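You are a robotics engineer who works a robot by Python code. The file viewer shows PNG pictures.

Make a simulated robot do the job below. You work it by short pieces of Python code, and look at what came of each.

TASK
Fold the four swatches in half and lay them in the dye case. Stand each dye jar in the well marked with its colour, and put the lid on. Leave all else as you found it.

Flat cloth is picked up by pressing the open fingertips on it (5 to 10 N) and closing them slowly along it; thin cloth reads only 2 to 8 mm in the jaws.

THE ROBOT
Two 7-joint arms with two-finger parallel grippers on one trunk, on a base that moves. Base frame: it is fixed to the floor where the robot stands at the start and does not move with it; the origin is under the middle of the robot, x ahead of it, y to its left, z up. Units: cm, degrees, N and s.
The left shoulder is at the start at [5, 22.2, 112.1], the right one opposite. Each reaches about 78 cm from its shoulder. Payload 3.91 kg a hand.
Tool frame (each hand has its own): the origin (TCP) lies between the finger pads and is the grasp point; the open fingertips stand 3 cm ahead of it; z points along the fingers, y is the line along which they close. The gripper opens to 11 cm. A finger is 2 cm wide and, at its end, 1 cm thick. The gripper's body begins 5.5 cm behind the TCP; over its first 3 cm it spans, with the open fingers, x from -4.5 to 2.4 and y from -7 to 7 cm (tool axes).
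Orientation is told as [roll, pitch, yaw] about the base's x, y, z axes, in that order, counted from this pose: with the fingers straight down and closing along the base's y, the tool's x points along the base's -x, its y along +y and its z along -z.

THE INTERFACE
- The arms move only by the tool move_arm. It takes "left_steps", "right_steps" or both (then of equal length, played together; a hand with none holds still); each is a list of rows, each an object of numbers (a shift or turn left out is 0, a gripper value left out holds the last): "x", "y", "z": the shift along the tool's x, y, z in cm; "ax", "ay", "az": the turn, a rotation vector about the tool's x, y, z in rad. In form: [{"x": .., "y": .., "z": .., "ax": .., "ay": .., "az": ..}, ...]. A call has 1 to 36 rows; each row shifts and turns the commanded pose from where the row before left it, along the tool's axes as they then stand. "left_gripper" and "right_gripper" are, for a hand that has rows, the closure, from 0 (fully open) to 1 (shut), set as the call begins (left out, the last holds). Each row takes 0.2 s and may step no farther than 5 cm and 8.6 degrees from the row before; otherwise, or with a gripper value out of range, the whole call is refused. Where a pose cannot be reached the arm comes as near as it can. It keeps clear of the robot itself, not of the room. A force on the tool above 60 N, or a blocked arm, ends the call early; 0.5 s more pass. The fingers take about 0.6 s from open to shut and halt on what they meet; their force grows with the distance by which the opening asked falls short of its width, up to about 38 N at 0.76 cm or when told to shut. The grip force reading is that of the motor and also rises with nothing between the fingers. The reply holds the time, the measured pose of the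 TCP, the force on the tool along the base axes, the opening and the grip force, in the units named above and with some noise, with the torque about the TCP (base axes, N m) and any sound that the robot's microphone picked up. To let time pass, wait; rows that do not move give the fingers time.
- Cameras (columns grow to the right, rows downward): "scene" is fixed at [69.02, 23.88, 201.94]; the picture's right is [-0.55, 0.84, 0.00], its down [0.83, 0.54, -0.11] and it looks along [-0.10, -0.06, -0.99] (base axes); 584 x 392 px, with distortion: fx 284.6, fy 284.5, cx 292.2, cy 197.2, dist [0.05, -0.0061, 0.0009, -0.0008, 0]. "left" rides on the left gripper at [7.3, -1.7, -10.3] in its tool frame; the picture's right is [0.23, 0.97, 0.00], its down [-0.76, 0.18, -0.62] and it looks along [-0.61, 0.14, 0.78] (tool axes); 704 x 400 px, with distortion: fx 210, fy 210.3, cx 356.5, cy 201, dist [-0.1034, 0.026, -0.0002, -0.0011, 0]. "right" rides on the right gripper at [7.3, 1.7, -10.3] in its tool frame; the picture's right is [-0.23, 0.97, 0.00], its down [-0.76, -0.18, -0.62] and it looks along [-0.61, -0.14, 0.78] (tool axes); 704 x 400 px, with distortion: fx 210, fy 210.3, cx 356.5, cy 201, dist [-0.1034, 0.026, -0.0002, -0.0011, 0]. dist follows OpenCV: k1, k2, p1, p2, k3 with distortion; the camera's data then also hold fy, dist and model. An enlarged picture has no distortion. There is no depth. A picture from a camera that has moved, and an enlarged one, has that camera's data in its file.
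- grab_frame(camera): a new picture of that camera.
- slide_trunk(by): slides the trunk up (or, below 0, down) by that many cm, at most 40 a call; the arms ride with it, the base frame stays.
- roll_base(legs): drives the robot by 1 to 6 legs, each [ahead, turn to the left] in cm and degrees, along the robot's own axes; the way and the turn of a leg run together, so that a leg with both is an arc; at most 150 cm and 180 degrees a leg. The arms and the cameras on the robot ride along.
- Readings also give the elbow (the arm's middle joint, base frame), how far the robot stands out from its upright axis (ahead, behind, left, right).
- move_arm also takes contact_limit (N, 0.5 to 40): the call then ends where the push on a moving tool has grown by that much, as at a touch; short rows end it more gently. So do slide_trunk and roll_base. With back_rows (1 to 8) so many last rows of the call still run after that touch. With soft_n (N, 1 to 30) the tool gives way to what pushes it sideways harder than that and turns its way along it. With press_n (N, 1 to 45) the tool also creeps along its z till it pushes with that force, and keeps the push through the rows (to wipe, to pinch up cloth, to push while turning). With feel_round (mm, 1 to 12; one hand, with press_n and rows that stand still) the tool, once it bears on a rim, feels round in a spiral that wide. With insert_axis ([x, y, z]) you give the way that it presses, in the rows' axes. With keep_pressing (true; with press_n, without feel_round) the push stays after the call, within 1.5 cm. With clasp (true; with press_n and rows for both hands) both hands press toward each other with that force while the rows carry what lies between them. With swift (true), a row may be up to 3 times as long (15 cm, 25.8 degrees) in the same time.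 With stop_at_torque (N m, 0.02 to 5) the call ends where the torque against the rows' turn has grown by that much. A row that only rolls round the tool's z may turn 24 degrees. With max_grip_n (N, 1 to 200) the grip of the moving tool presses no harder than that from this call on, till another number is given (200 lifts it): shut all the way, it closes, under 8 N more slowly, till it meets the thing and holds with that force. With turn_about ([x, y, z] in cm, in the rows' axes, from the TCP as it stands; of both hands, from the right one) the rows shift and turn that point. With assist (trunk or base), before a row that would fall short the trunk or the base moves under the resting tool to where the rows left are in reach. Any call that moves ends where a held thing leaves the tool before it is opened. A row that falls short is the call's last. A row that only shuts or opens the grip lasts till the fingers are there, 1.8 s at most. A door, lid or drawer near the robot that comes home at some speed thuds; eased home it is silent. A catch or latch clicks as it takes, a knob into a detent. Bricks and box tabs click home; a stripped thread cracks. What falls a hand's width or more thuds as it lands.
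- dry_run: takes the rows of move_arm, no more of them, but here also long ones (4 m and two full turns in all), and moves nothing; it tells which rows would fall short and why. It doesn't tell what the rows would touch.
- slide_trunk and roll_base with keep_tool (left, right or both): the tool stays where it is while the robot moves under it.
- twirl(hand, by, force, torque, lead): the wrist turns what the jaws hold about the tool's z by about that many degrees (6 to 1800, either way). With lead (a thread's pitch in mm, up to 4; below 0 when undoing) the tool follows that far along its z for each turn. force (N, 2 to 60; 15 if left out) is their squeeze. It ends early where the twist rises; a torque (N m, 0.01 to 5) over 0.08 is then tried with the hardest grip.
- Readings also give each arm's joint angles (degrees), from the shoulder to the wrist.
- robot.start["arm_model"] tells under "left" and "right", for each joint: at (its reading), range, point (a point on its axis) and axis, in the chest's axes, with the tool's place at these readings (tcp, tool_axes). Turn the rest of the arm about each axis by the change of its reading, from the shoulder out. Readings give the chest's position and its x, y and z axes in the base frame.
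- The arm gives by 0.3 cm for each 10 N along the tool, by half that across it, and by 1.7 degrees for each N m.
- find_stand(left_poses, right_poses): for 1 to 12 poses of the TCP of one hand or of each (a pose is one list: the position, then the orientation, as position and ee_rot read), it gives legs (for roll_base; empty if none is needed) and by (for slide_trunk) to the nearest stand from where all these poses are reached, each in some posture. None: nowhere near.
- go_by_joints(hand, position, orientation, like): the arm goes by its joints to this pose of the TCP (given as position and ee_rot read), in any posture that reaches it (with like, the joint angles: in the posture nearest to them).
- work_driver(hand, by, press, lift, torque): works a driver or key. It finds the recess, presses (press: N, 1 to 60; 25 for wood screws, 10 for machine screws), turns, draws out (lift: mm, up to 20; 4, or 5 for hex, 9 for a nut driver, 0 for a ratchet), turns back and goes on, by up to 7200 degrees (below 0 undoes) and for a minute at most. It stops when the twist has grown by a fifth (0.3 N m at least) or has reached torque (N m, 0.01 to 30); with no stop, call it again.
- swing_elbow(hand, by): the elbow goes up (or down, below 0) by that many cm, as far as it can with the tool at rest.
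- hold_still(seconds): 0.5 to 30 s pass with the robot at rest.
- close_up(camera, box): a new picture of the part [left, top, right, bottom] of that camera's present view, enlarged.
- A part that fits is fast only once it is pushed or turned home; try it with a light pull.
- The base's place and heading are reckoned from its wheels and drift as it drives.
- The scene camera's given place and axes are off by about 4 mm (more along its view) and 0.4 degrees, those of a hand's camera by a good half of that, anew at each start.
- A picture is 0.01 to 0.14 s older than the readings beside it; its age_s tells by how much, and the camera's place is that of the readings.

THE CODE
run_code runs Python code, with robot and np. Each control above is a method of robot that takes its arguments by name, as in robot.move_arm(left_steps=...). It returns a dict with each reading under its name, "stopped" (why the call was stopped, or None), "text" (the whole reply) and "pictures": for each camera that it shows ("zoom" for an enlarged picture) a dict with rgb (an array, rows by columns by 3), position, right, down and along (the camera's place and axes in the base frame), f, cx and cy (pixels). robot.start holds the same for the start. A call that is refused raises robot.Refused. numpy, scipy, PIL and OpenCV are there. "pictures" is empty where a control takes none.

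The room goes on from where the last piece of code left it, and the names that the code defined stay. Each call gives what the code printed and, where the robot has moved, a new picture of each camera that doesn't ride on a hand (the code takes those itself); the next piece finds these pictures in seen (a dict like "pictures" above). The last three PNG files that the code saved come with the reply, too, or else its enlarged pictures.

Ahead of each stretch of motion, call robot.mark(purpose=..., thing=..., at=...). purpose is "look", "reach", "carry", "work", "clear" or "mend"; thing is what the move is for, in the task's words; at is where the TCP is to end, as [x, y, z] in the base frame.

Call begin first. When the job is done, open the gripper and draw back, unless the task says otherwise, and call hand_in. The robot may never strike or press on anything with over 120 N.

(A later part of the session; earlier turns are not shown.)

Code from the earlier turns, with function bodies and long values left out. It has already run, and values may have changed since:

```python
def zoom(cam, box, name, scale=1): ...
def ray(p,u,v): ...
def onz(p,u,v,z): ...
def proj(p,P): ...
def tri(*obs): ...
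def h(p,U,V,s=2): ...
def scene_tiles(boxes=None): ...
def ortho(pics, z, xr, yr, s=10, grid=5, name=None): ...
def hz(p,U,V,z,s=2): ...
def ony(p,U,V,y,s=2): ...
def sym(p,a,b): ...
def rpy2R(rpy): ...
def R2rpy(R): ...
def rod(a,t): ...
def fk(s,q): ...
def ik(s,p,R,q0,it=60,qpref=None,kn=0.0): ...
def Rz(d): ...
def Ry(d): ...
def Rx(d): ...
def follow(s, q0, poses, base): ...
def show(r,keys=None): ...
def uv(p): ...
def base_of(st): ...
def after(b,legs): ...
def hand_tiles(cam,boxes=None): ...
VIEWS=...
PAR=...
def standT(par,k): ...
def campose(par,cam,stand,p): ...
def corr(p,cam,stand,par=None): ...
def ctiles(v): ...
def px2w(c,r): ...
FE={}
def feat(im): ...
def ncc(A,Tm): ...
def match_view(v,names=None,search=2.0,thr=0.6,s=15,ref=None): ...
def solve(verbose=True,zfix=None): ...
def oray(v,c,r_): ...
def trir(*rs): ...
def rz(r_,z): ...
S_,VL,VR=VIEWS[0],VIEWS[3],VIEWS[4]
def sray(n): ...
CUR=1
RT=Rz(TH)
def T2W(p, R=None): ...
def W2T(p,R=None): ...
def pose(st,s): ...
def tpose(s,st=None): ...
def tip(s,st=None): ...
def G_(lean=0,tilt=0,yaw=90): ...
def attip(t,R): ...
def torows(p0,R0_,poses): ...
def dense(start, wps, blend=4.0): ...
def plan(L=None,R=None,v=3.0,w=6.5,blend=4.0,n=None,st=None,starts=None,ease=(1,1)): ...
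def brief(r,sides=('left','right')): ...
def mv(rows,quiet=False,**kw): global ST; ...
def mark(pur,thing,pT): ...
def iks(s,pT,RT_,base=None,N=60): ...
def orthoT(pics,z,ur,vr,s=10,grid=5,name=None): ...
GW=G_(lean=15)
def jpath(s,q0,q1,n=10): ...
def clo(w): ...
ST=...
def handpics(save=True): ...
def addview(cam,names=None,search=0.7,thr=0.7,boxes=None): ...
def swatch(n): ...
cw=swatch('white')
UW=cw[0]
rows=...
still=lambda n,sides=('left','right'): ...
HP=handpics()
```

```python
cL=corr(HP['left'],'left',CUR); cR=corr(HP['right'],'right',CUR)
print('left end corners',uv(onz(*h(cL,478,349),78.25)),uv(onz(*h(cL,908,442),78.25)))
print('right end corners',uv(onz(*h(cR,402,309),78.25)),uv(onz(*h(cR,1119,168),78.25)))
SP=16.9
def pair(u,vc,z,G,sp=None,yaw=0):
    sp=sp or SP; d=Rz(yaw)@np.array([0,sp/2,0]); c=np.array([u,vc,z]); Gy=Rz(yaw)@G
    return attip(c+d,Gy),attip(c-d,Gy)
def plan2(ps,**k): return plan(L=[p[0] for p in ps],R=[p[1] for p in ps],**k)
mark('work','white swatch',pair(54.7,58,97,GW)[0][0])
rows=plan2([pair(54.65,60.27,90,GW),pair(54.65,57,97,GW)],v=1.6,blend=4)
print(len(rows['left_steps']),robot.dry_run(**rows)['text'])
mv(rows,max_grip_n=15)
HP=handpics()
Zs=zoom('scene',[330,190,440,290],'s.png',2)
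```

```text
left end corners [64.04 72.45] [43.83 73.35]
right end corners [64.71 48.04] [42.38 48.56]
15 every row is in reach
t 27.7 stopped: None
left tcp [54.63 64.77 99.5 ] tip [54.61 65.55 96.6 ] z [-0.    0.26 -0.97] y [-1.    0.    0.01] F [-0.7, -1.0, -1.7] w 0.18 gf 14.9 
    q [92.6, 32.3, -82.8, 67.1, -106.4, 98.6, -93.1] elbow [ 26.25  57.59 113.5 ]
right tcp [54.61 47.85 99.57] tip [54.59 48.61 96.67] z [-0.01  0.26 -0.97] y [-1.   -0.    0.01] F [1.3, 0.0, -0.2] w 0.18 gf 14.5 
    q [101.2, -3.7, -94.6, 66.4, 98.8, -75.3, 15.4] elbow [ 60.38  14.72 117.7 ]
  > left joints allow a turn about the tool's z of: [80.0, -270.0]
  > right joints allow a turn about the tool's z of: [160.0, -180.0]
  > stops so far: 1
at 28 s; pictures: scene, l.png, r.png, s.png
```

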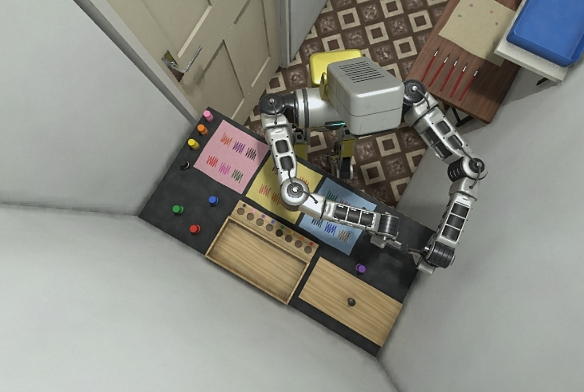

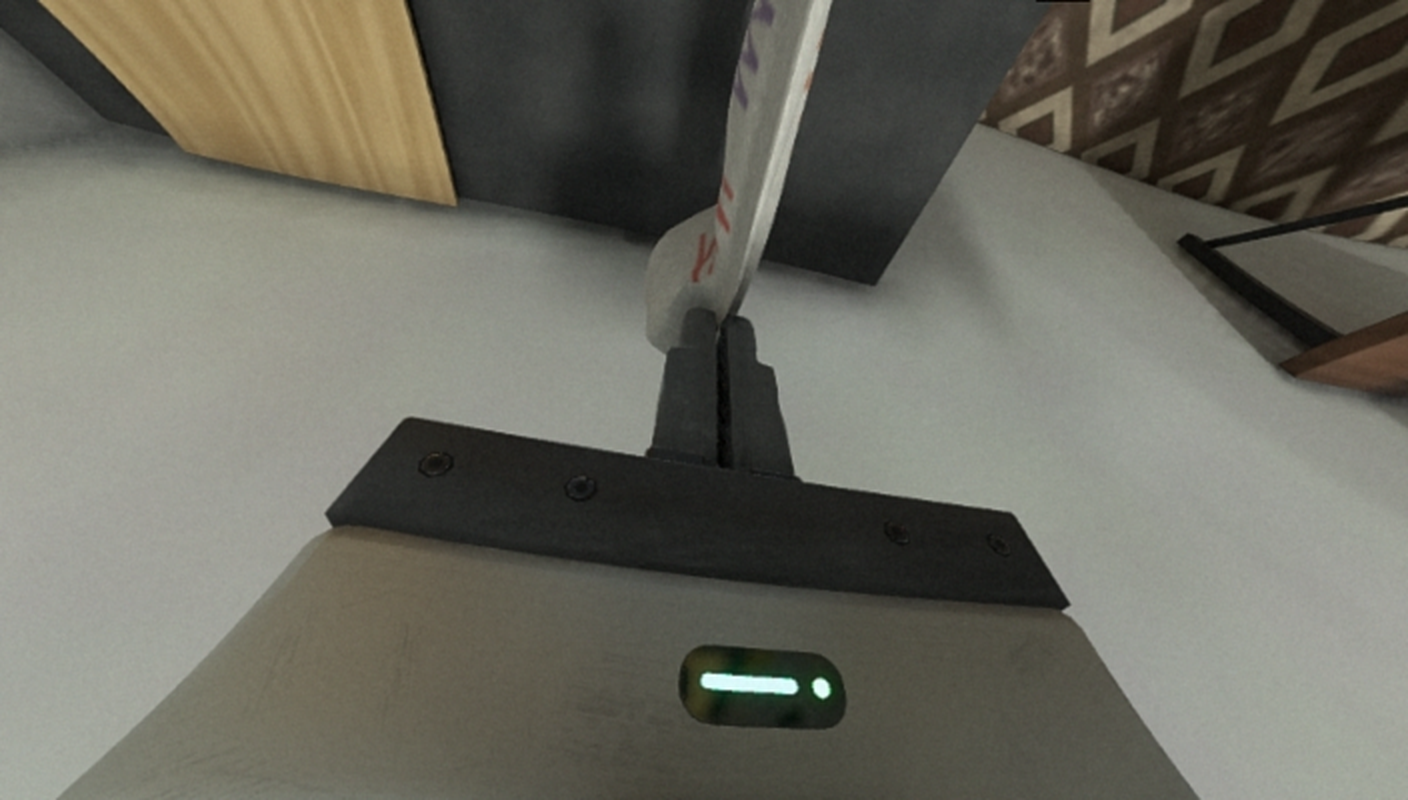

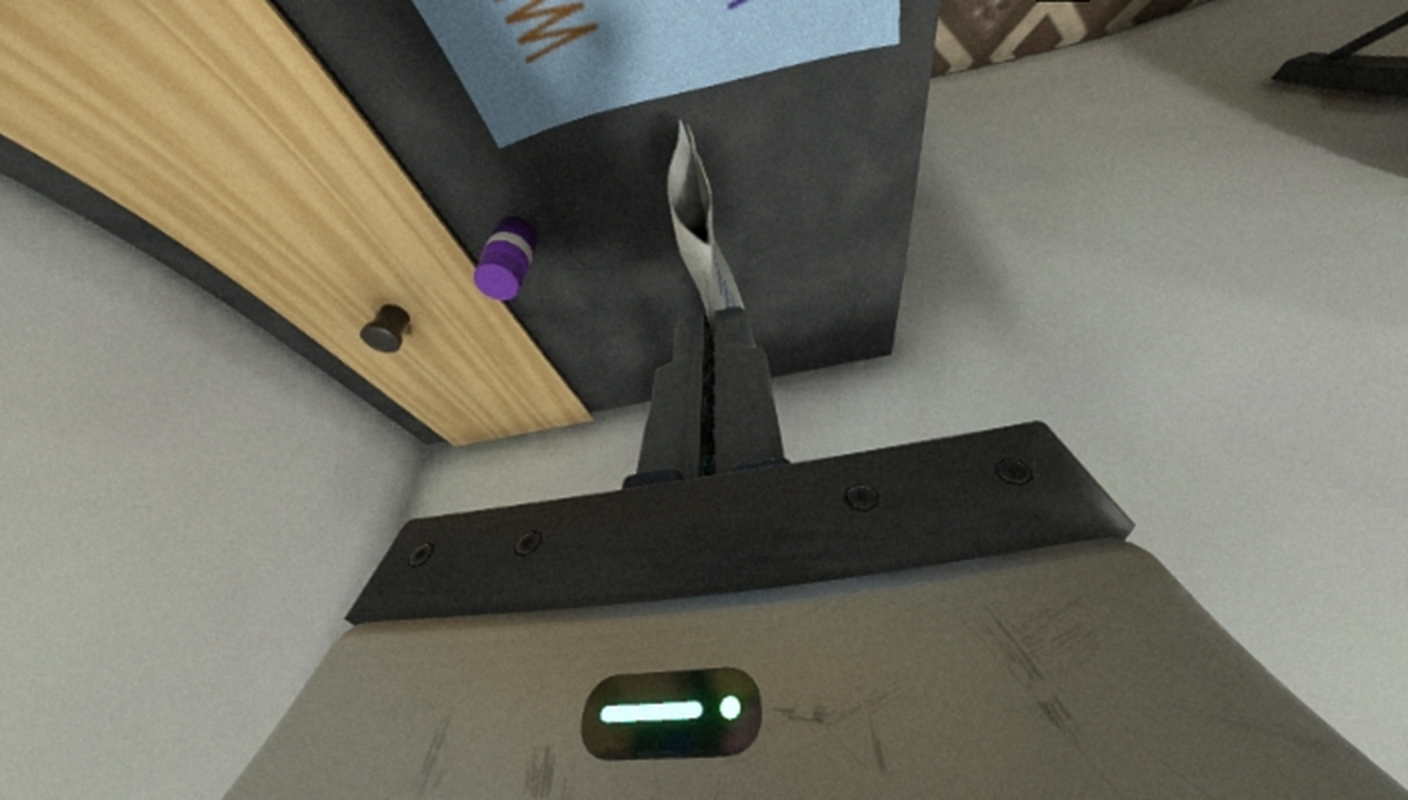

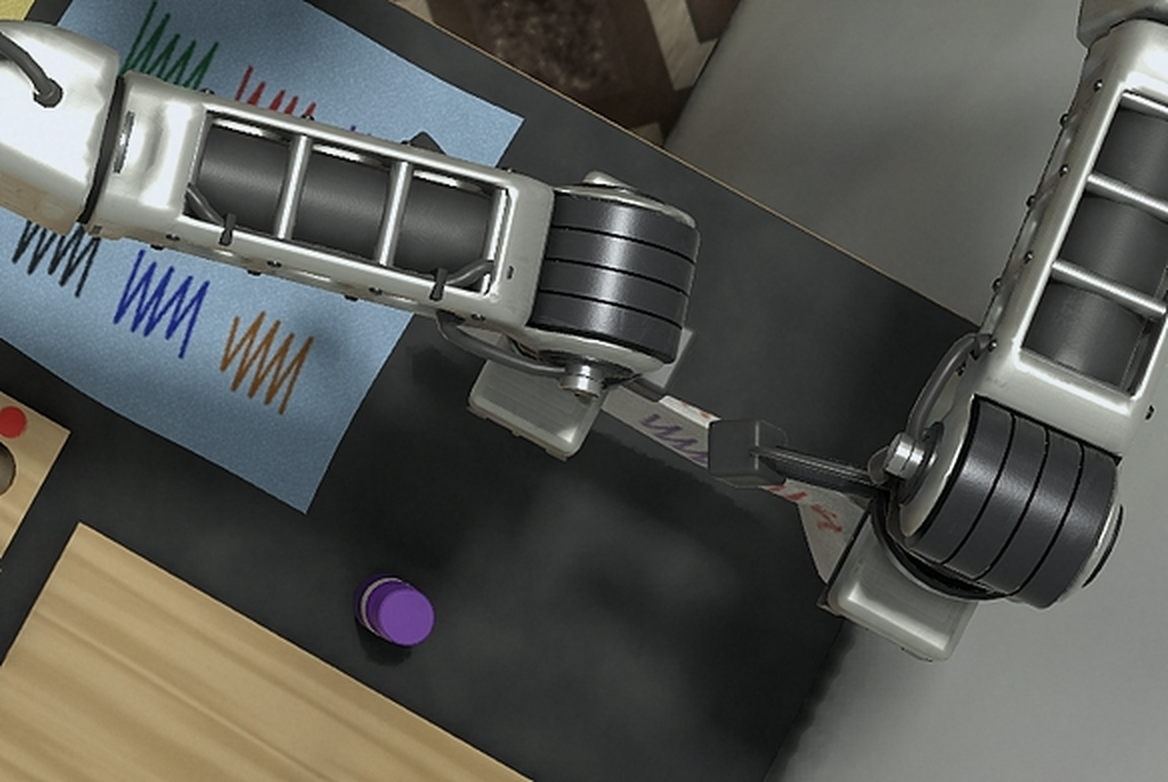

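```python
Ra=zoom('right',[280,45,430,175],'ra.png',2)
La=zoom('left',[270,0,470,200],'la.png',2)
```

```text
at 28 s; pictures: ra.png, la.png
```

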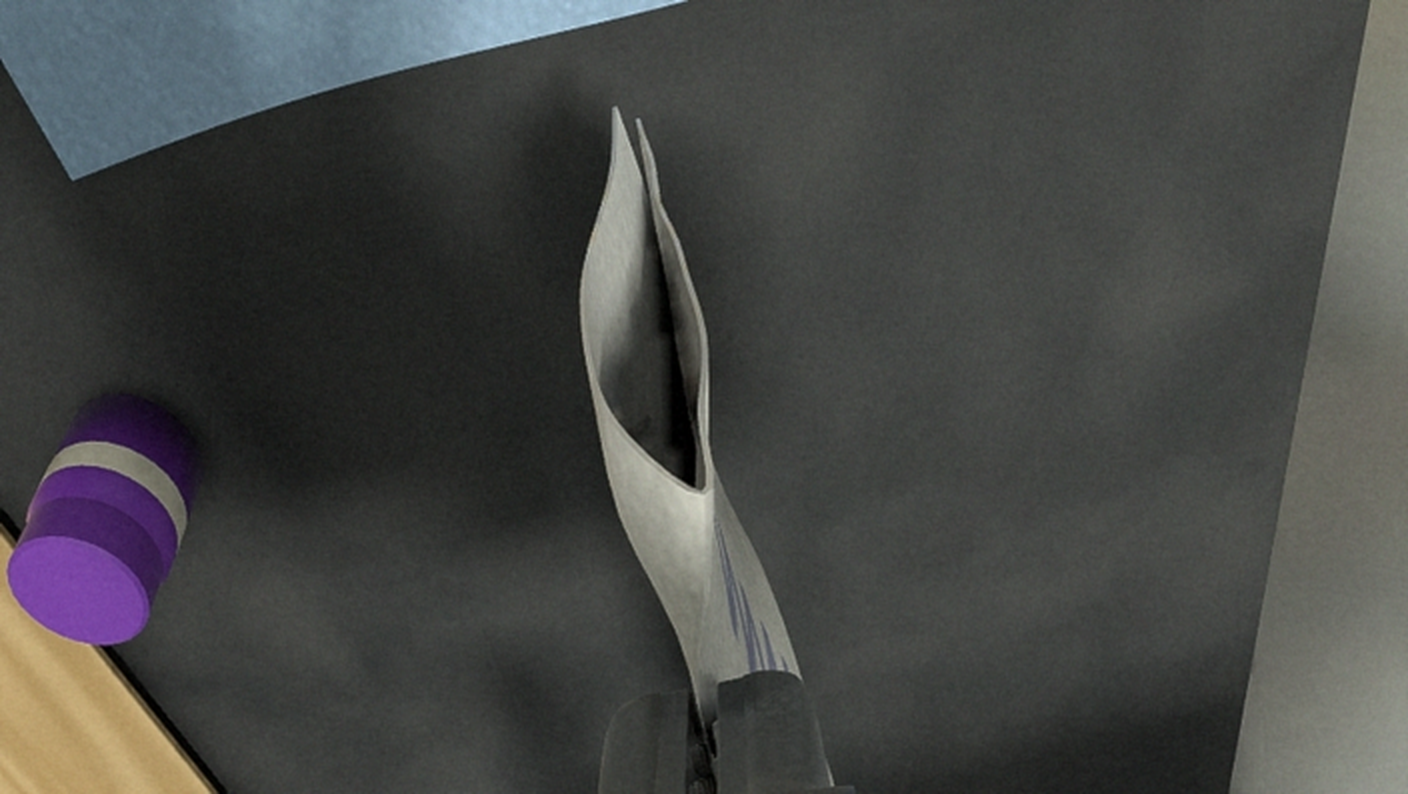

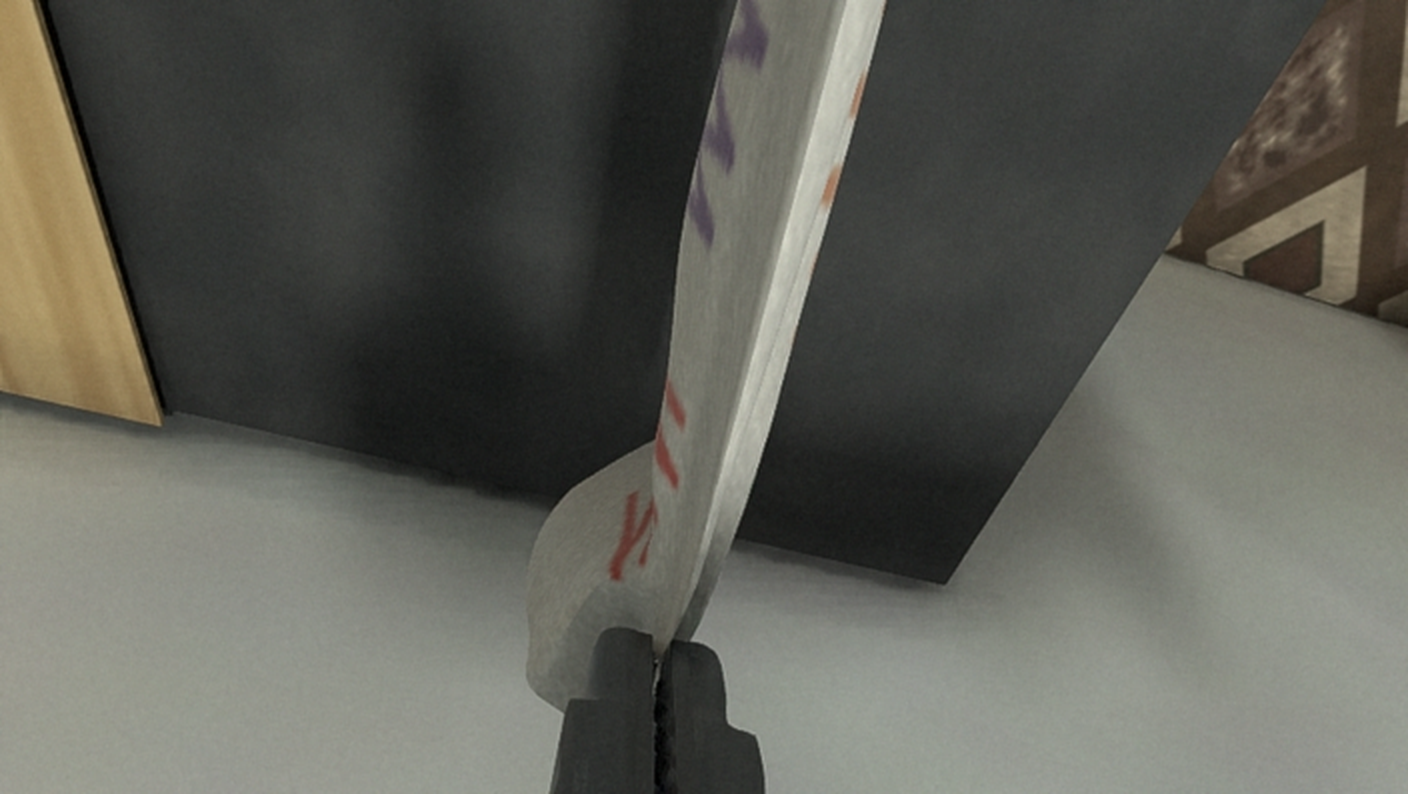

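```python
def baseT(st=None):
    b=base_of(st or ST); p,R=W2T([b[0],b[1],0],Rz(b[2])); return np.array([p[0],p[1],np.degrees(np.arctan2(R[1,0],R[0,0]))])
bT=baseT(); print(bT)
legs=[[0,-14],[5.3,-round(bT[2]-14,1)]]
eT=after(bT,legs); print(eT)
def rebase(ps,frm,to):
    R=Rz(to[2]-frm[2]); a=np.r_[frm[:2],0]; b=np.r_[to[:2],0]
    return tuple((R@(p-a)+b,R@G) for p,G in ps)
G25=G_(lean=15,tilt=22)
fin=rebase(pair(87,17,99.5,G25),eT,bT)
print(fin[0][0],fin[1][0])
mid=pair(57,55.5,99.5,G_(lean=15,tilt=4),yaw=6)
rows=plan2([mid,fin],v=2.2,w=3.5,blend=3)
print(len(rows['left_steps']),robot.dry_run(**rows)['text'])
print([round(float(np.linalg.norm((a[0]+3*a[1][:,2])-(b[0]+3*b[1][:,2]))),2) for a,b in zip(plan.last['left'],plan.last['right'])])
```

```text
[22.04  9.83 35.48]
[27.21 10.81 -0.02]
[ 61.78  55.21 102.19] [ 71.59  41.45 102.19]
14 every row is in reach
[16.92, 16.89, 16.64, 16.54, 16.5, 16.44, 16.37, 16.34, 16.36, 16.43, 16.54, 16.7, 16.84, 16.9]
at 28 s; pictures: scene
```

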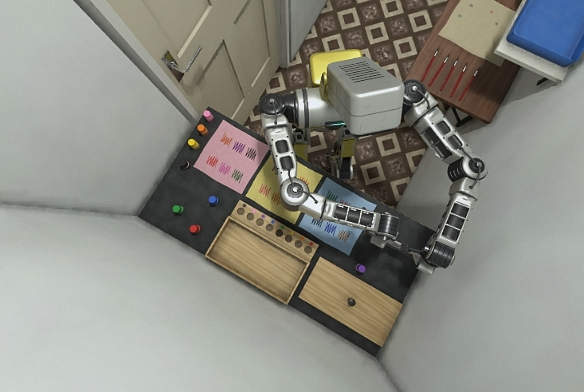

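```python
mark('carry','white swatch',pair(83,17,80,G25)[0][0])
mv(rows)
ST=robot.roll_base(legs=[[float(a) for a in l] for l in legs])
brief(ST); print(baseT())
HP=handpics()
```

```text
t 31.7 stopped: None
left tcp [ 61.72  55.16 102.17] tip [62.17 56.43 99.49] z [ 0.15  0.42 -0.89] y [-0.75 -0.54 -0.38] F [-0.7, -1.1, -1.2] w 0.18 gf 14.9 
    q [93.3, 20.6, -81.5, 74.6, -116.6, 98.8, -37.3] elbow [ 31.45  54.33 114.1 ]
right tcp [ 71.56  41.47 102.12] tip [71.99 42.74 99.43] z [ 0.14  0.42 -0.9 ] y [-0.76 -0.53 -0.37] F [1.9, 1.2, 1.2] w 0.18 gf 14.5 
    q [100.3, 19.0, -93.0, 73.0, 90.6, -68.1, -37.2] elbow [ 66.63   4.78 117.2 ]
  > left joints allow a turn about the tool's z of: [130.0, -220.0]
  > right joints allow a turn about the tool's z of: [210.0, -130.0]
  > stops so far: 1
t 34.4 stopped: None
left tcp [ 85.83  25.06 102.18] tip [86.93 25.84 99.5 ] z [ 0.37  0.26 -0.89] y [-0.93 -0.   -0.38] F [0.1, 0.0, -1.3] w 0.18 gf 14.9 
    q [93.3, 20.6, -81.4, 74.7, -116.5, 98.8, -37.3] elbow [ 60.58  41.87 114.1 ]
right tcp [ 85.92   8.12 102.05] tip [87.    8.91 99.36] z [ 0.36  0.26 -0.9 ] y [-0.93 -0.   -0.37] F [1.5, 0.0, 1.4] w 0.18 gf 14.7 
    q [101.3, 19.1, -94.7, 73.4, 91.8, -67.1, -37.1] elbow [ 60.73 -19.08 117.6 ]
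  > stops so far: 1
[27.3  10.82  0.32]
at 35 s; pictures: scene, l.png, r.png
```

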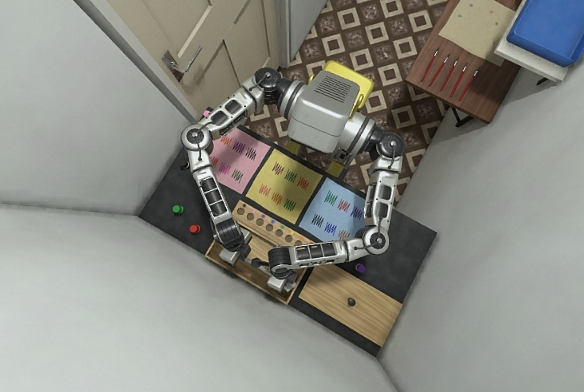

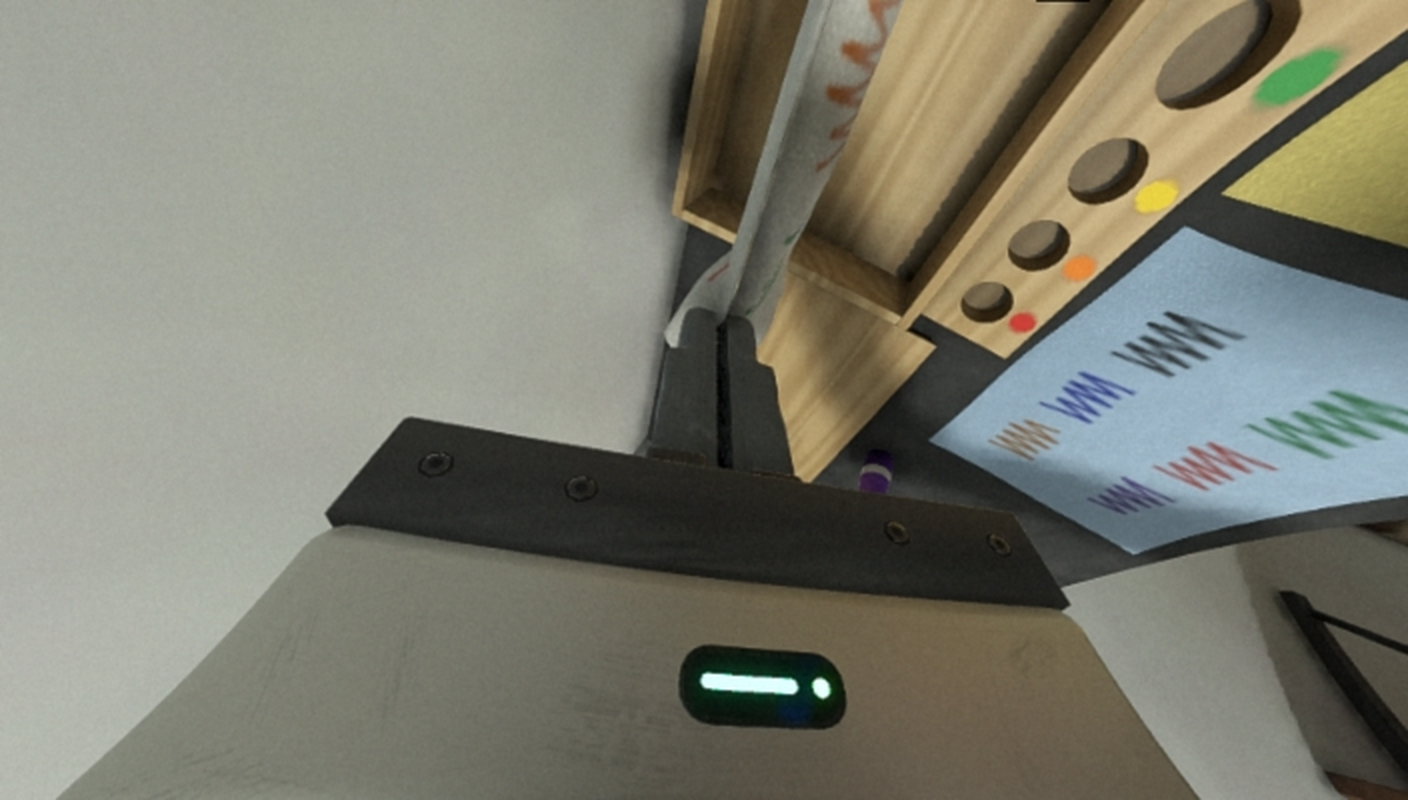

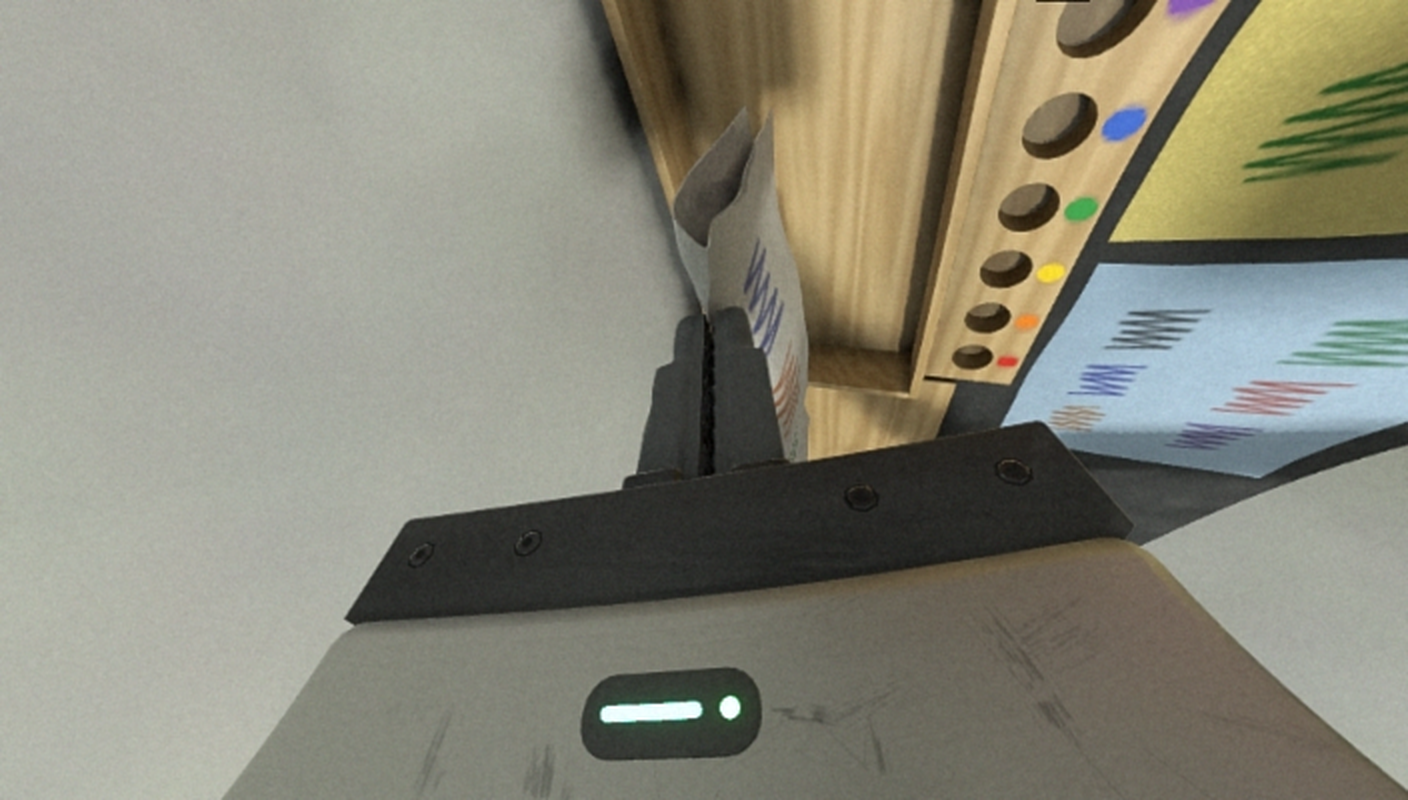

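```python
def newstand():
    global CUR
    PAR['stand'][CUR+1]=PAR['stand'][CUR].copy(); CUR+=1
GONE=set(['zz%d'%i for i in range(6)]+['c%d'%i for i in range(4)])
def live(): return [n for n in FE if n not in GONE]
newstand()
va=addview('left',live(),search=1.2); vb=addview('right',live(),search=1.2); solve(False)
for v in (va,vb): v['obs']=match_view(v,live(),search=0.5,thr=0.7)
solve()
print(baseT(),tip('left'),tip('right'))
Zs=zoom('scene',[205,220,315,305],'s.png',2)
Rb=zoom('right',[300,30,440,180],'ra.png',2)
```

```text
left 6 mean shift [ 0.   -0.24]
right 11 mean shift [ 0.14 -0.26]
[('left', 0, 18, 0.034, 0.074), ('right', 0, 8, 0.039, 0.063), ('left', 1, 18, 0.031, 0.054), ('right', 1, 24, 0.051, 0.141), ('left', 1, 5, 0.035, 0.049), ('right', 1, 19, 0.055, 0.092), ('left', 2, 6, 0.037, 0.066), ('right', 2, 11, 0.058, 0.11)]
{'scene': array([ 0.25, -0.36, -0.73,  0.14, -0.06, -0.1 ]), 'left': array([-0.03,  0.08, -0.12,  0.05, -0.12, -0.09]), 'right': array([-0.02, -0.07,  0.25,  0.01, -0.16, -0.24]), 'stand': {0: array([0., 0., 0.]), 1: array([-0.29, -0.33, -0.26]), 2: array([-0.33, -0.16, -0.21])}, 'z': {'table': np.float64(78.27157324022753), 'rack': np.float64(81.01767800203922)}}
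sd {'scene': array([0.25, 0.31, 0.18, 0.14, 0.11, 0.06]), 'left': array([0.07, 0.12, 0.12, 0.11, 0.06, 0.05]), 'right': array([0.06, 0.13, 0.11, 0.08, 0.07, 0.06]), 'stand': {0: array([0., 0., 0.]), 1: array([0.05, 0.06, 0.06]), 2: array([0.09, 0.11, 0.12])}, 'z': {'table': np.float64(0.1609299414569055), 'rack': np.float64(0.16440252624495633)}}
[27.27 10.96  0.38] [86.87 26.04 99.5 ] [86.97  9.11 99.36]
at 36 s; pictures: s.png, ra.png
```

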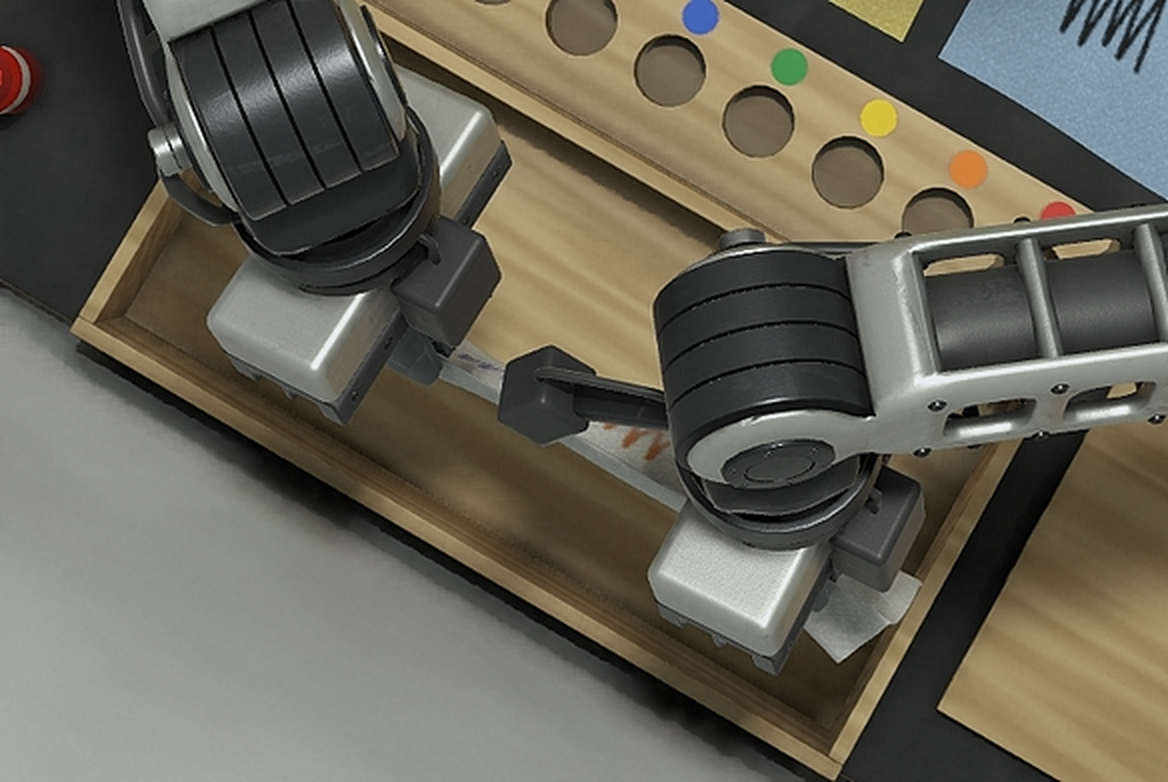

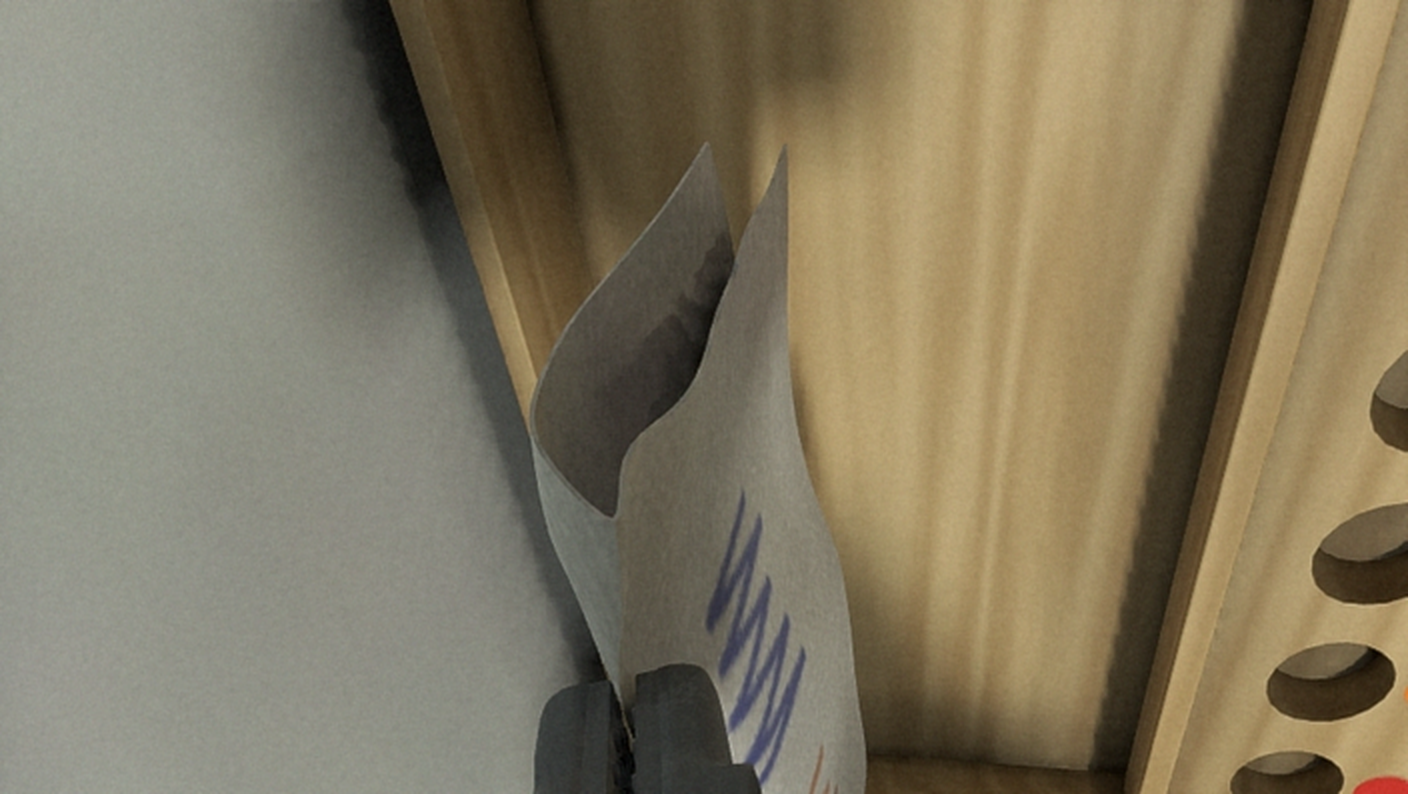

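```python
def Tp(P): return RT.T@np.array(P)
cRb=corr(Rb,'right',CUR); cZs=corr(Zs,'scene',0)
for z in (86.5,87.5,88.5):
    print(z,[Tp(onz(*h(cRb,U,V),z)) for U,V in ((707,142),(786,143))],'left end',[Tp(onz(*h(cZs,U,V),z)) for U,V in ((921,580),)])
print('fold end left',Tp(onz(*h(cZs,838,662),97.5)))
print('rim outer',[Tp(rz(oray(S_,*a),84.0)) for a in ((966,288),(520,316),(507,98),(953,71))])
print('rim inner',[Tp(rz(oray(S_,*a),84.0)) for a in ((956,280),(528,306),(516,106),(945,80))])
OC=orthoT(ctiles(S_),84.0,(65,100),(-10,36),s=28,grid=2,name='oc.png')
```

```text
86.5 [array([89.19,  6.36, 86.5 ]), array([87.63,  6.54, 86.5 ])] left end [array([86.93, 31.15, 86.5 ])]
87.5 [array([88.84,  6.01, 87.5 ]), array([87.36,  6.19, 87.5 ])] left end [array([86.79, 31.05, 87.5 ])]
88.5 [array([88.5 ,  5.67, 88.5 ]), array([87.08,  5.84, 88.5 ])] left end [array([86.64, 30.95, 88.5 ])]
fold end left [89.59 28.8  97.5 ]
rim outer [array([77.63, -6.64, 84.  ]), array([77.52, 32.21, 84.  ]), array([96.49, 32.19, 84.  ]), array([96.52, -6.64, 84.  ])]
rim inner [array([78.38, -5.82, 84.  ]), array([78.35, 31.46, 84.  ]), array([95.75, 31.45, 84.  ]), array([95.79, -5.9 , 84.  ])]
at 36 s; pictures: oc.png
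```

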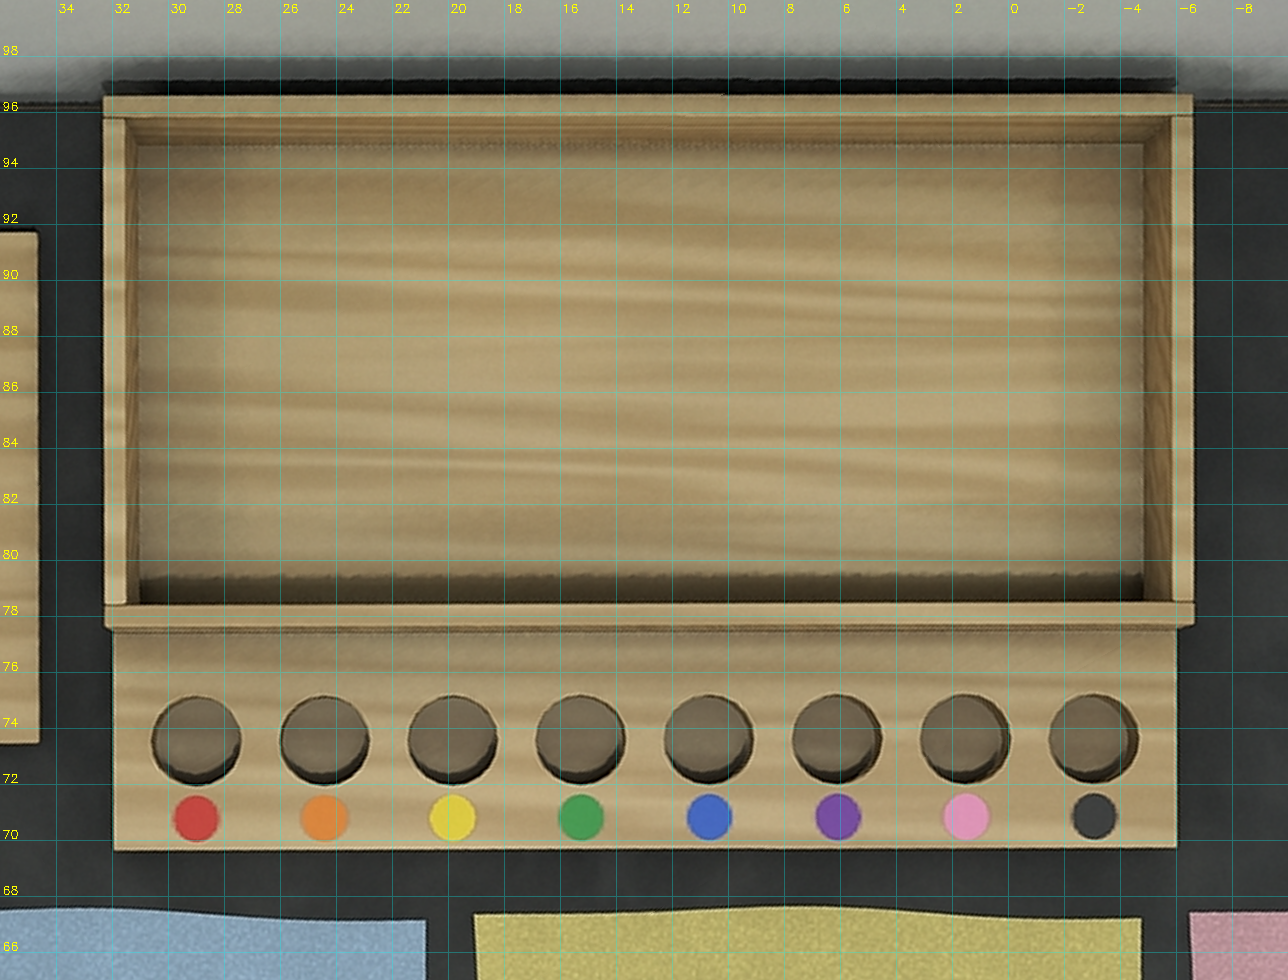

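```python
SP=16.95
VC=13.0
rows=plan2([pair(90.3,VC,93.6,G_(15,27)),pair(93.5,VC,92.1,G_(15,29))],v=1.3,w=3,blend=2.5)
print(len(rows['left_steps']),robot.dry_run(**rows)['text'])
mark('carry','white swatch',pair(82,VC,81.5,G_(15,12))[0][0])
mv(rows)
HP=handpics()
Rb=zoom('right',[280,30,450,190],'ra.png',2)
```

```text
11 every row is in reach
t 38.7 stopped: None
left tcp [92.09 20.62 94.63] tip [93.49 21.4  92.09] z [ 0.47  0.26 -0.85] y [-0.88  0.01 -0.48] F [-0.8, -0.8, -1.0] w 0.18 gf 14.5 
    q [86.9, 7.2, -86.7, 54.0, -125.6, 82.5, -38.2] elbow [ 61.86  35.14 110.6 ]
right tcp [92.15  3.7  94.65] tip [93.55  4.48 92.11] z [ 0.47  0.26 -0.85] y [-0.88 -0.   -0.48] F [0.5, 0.0, -0.1] w 0.18 gf 14.7 
    q [91.6, 20.3, -95.9, 63.6, 84.4, -54.7, -47.4] elbow [ 61.08 -19.53 112.7 ]
  > left joints allow a turn about the tool's z of: [140.0, -220.0]
  > right joints allow a turn about the tool's z of: [220.0, -120.0]
  > stops so far: 1
at 39 s; pictures: scene, l.png, r.png, ra.png
```

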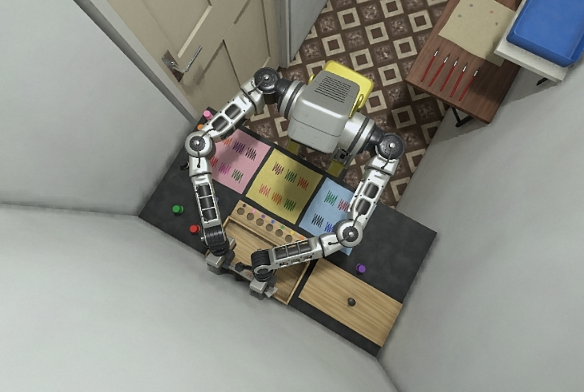

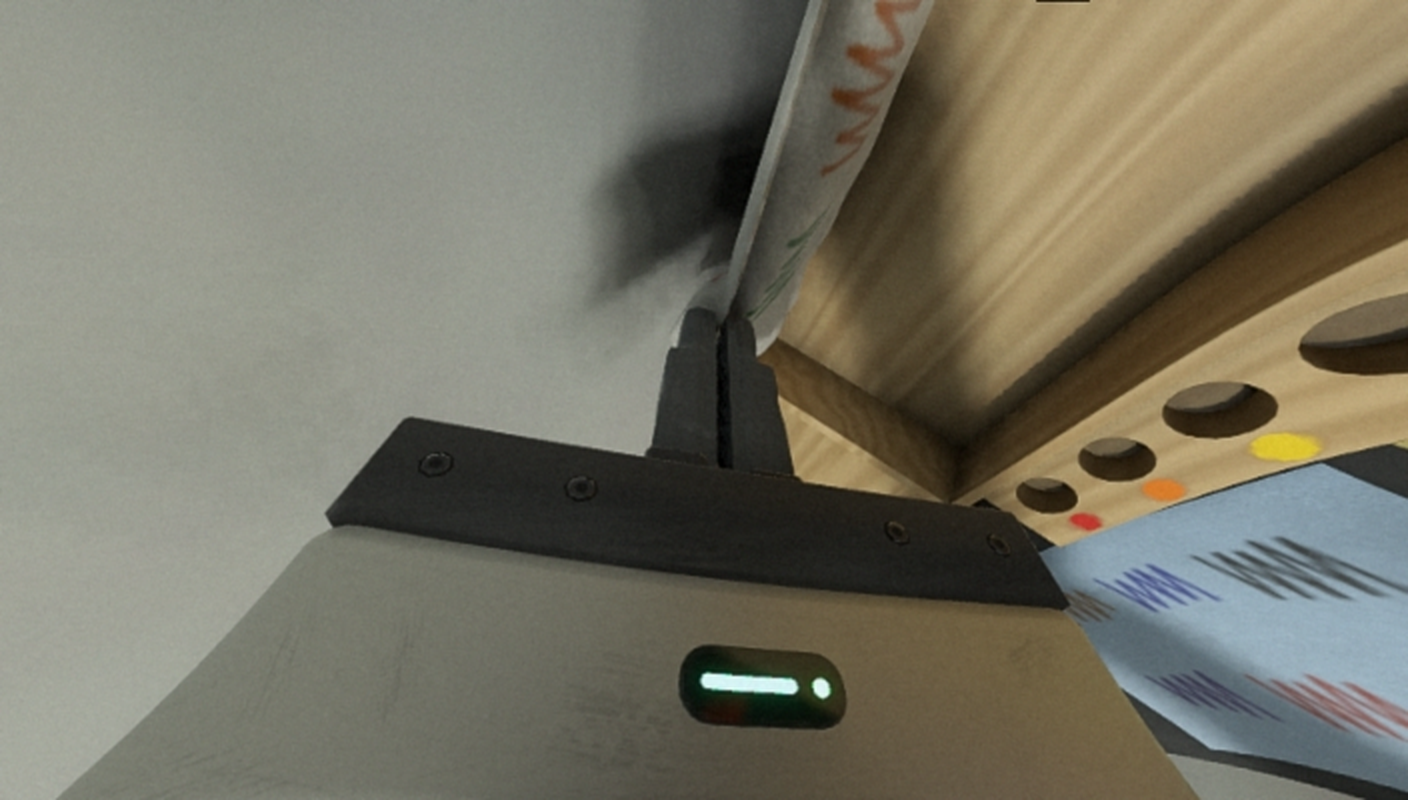

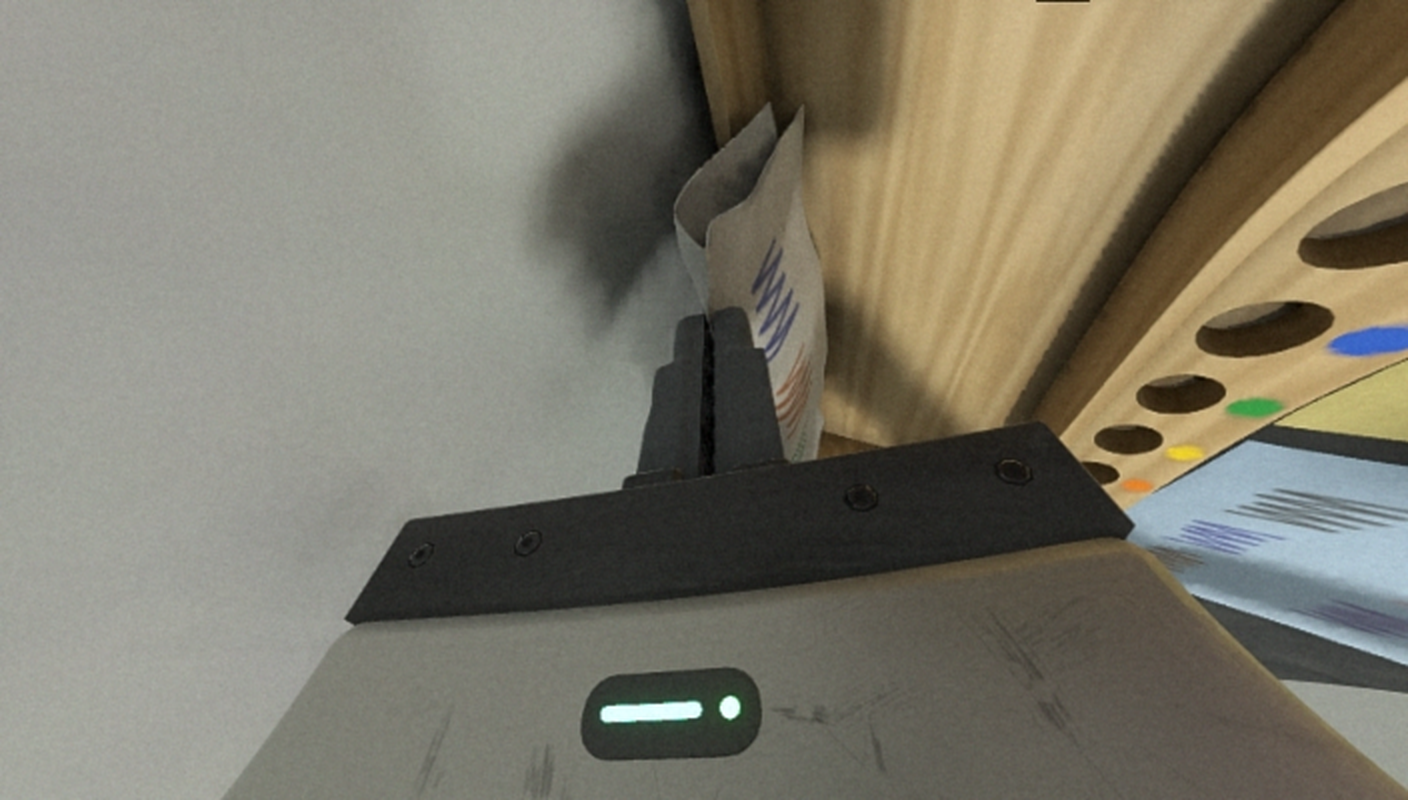

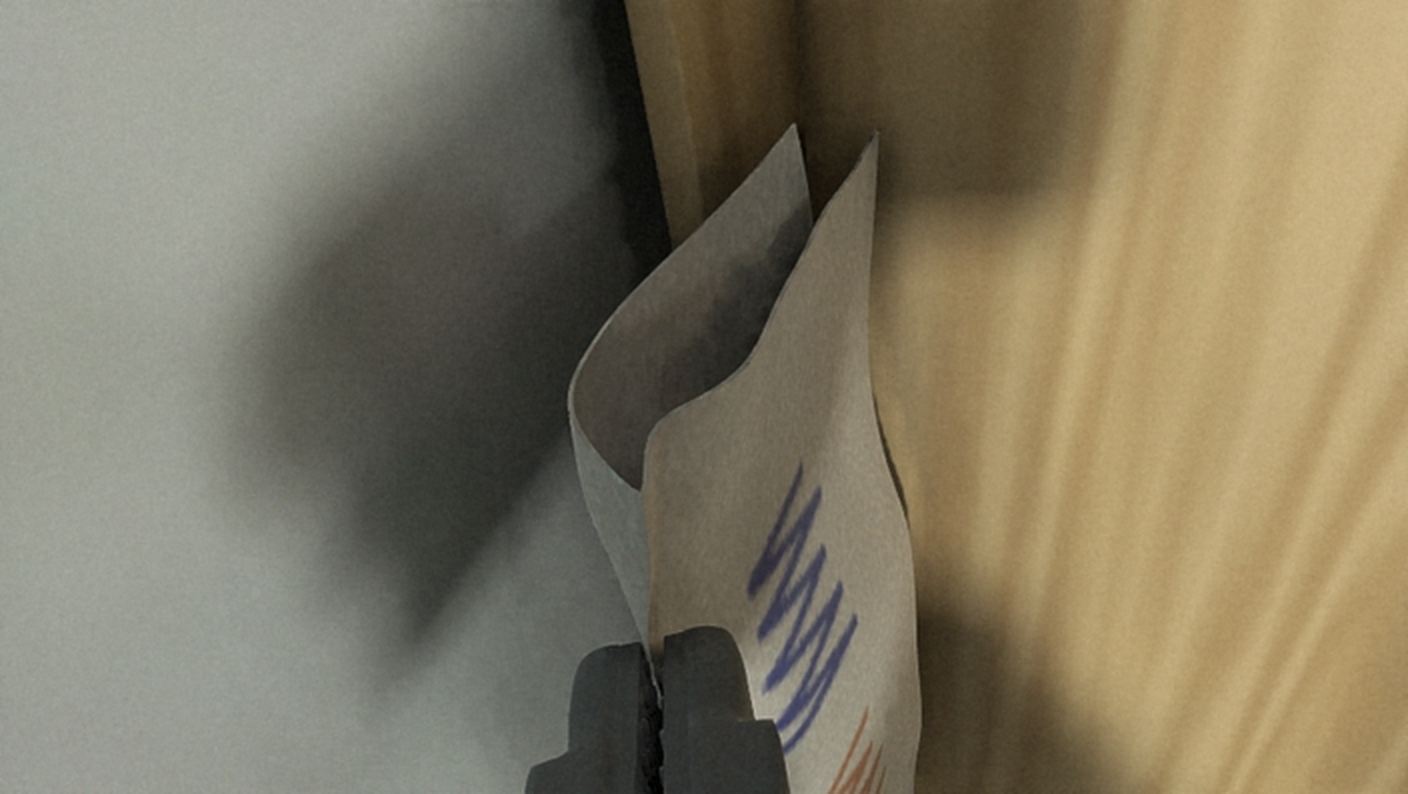

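```python
rows=plan2([pair(91.2,VC,90.5,G_(15,27)),pair(87.2,VC,87.3,G_(15,22))],v=1.0,w=3,blend=2.5)
mv(rows)
HP=handpics()
Zs=zoom('scene',[205,220,315,305],'s.png',2)
```

```text
t 41.3 stopped: None
left tcp [86.13 20.69 89.98] tip [87.23 21.46 87.3 ] z [ 0.37  0.26 -0.89] y [-0.92 -0.   -0.38] F [-1.4, 0.1, -1.7] w 0.18 gf 14.4 
    q [82.6, 13.4, -87.9, 69.4, -123.6, 88.4, -30.3] elbow [ 61.27  38.38 108.3 ]
right tcp [86.05  3.79 89.96] tip [87.14  4.57 87.27] z [ 0.36  0.26 -0.9 ] y [-0.93  0.   -0.37] F [2.2, -1.1, 0.5] w 0.18 gf 15.1 
    q [90.1, 26.0, -99.9, 77.8, 83.4, -55.1, -37.4] elbow [ 60.1  -22.27 111.7 ]
  > left joints allow a turn about the tool's z of: [140.0, -220.0]
  > right joints allow a turn about the tool's z of: [210.0, -130.0]
  > stops so far: 1
at 42 s; pictures: scene, l.png, r.png, s.png
```

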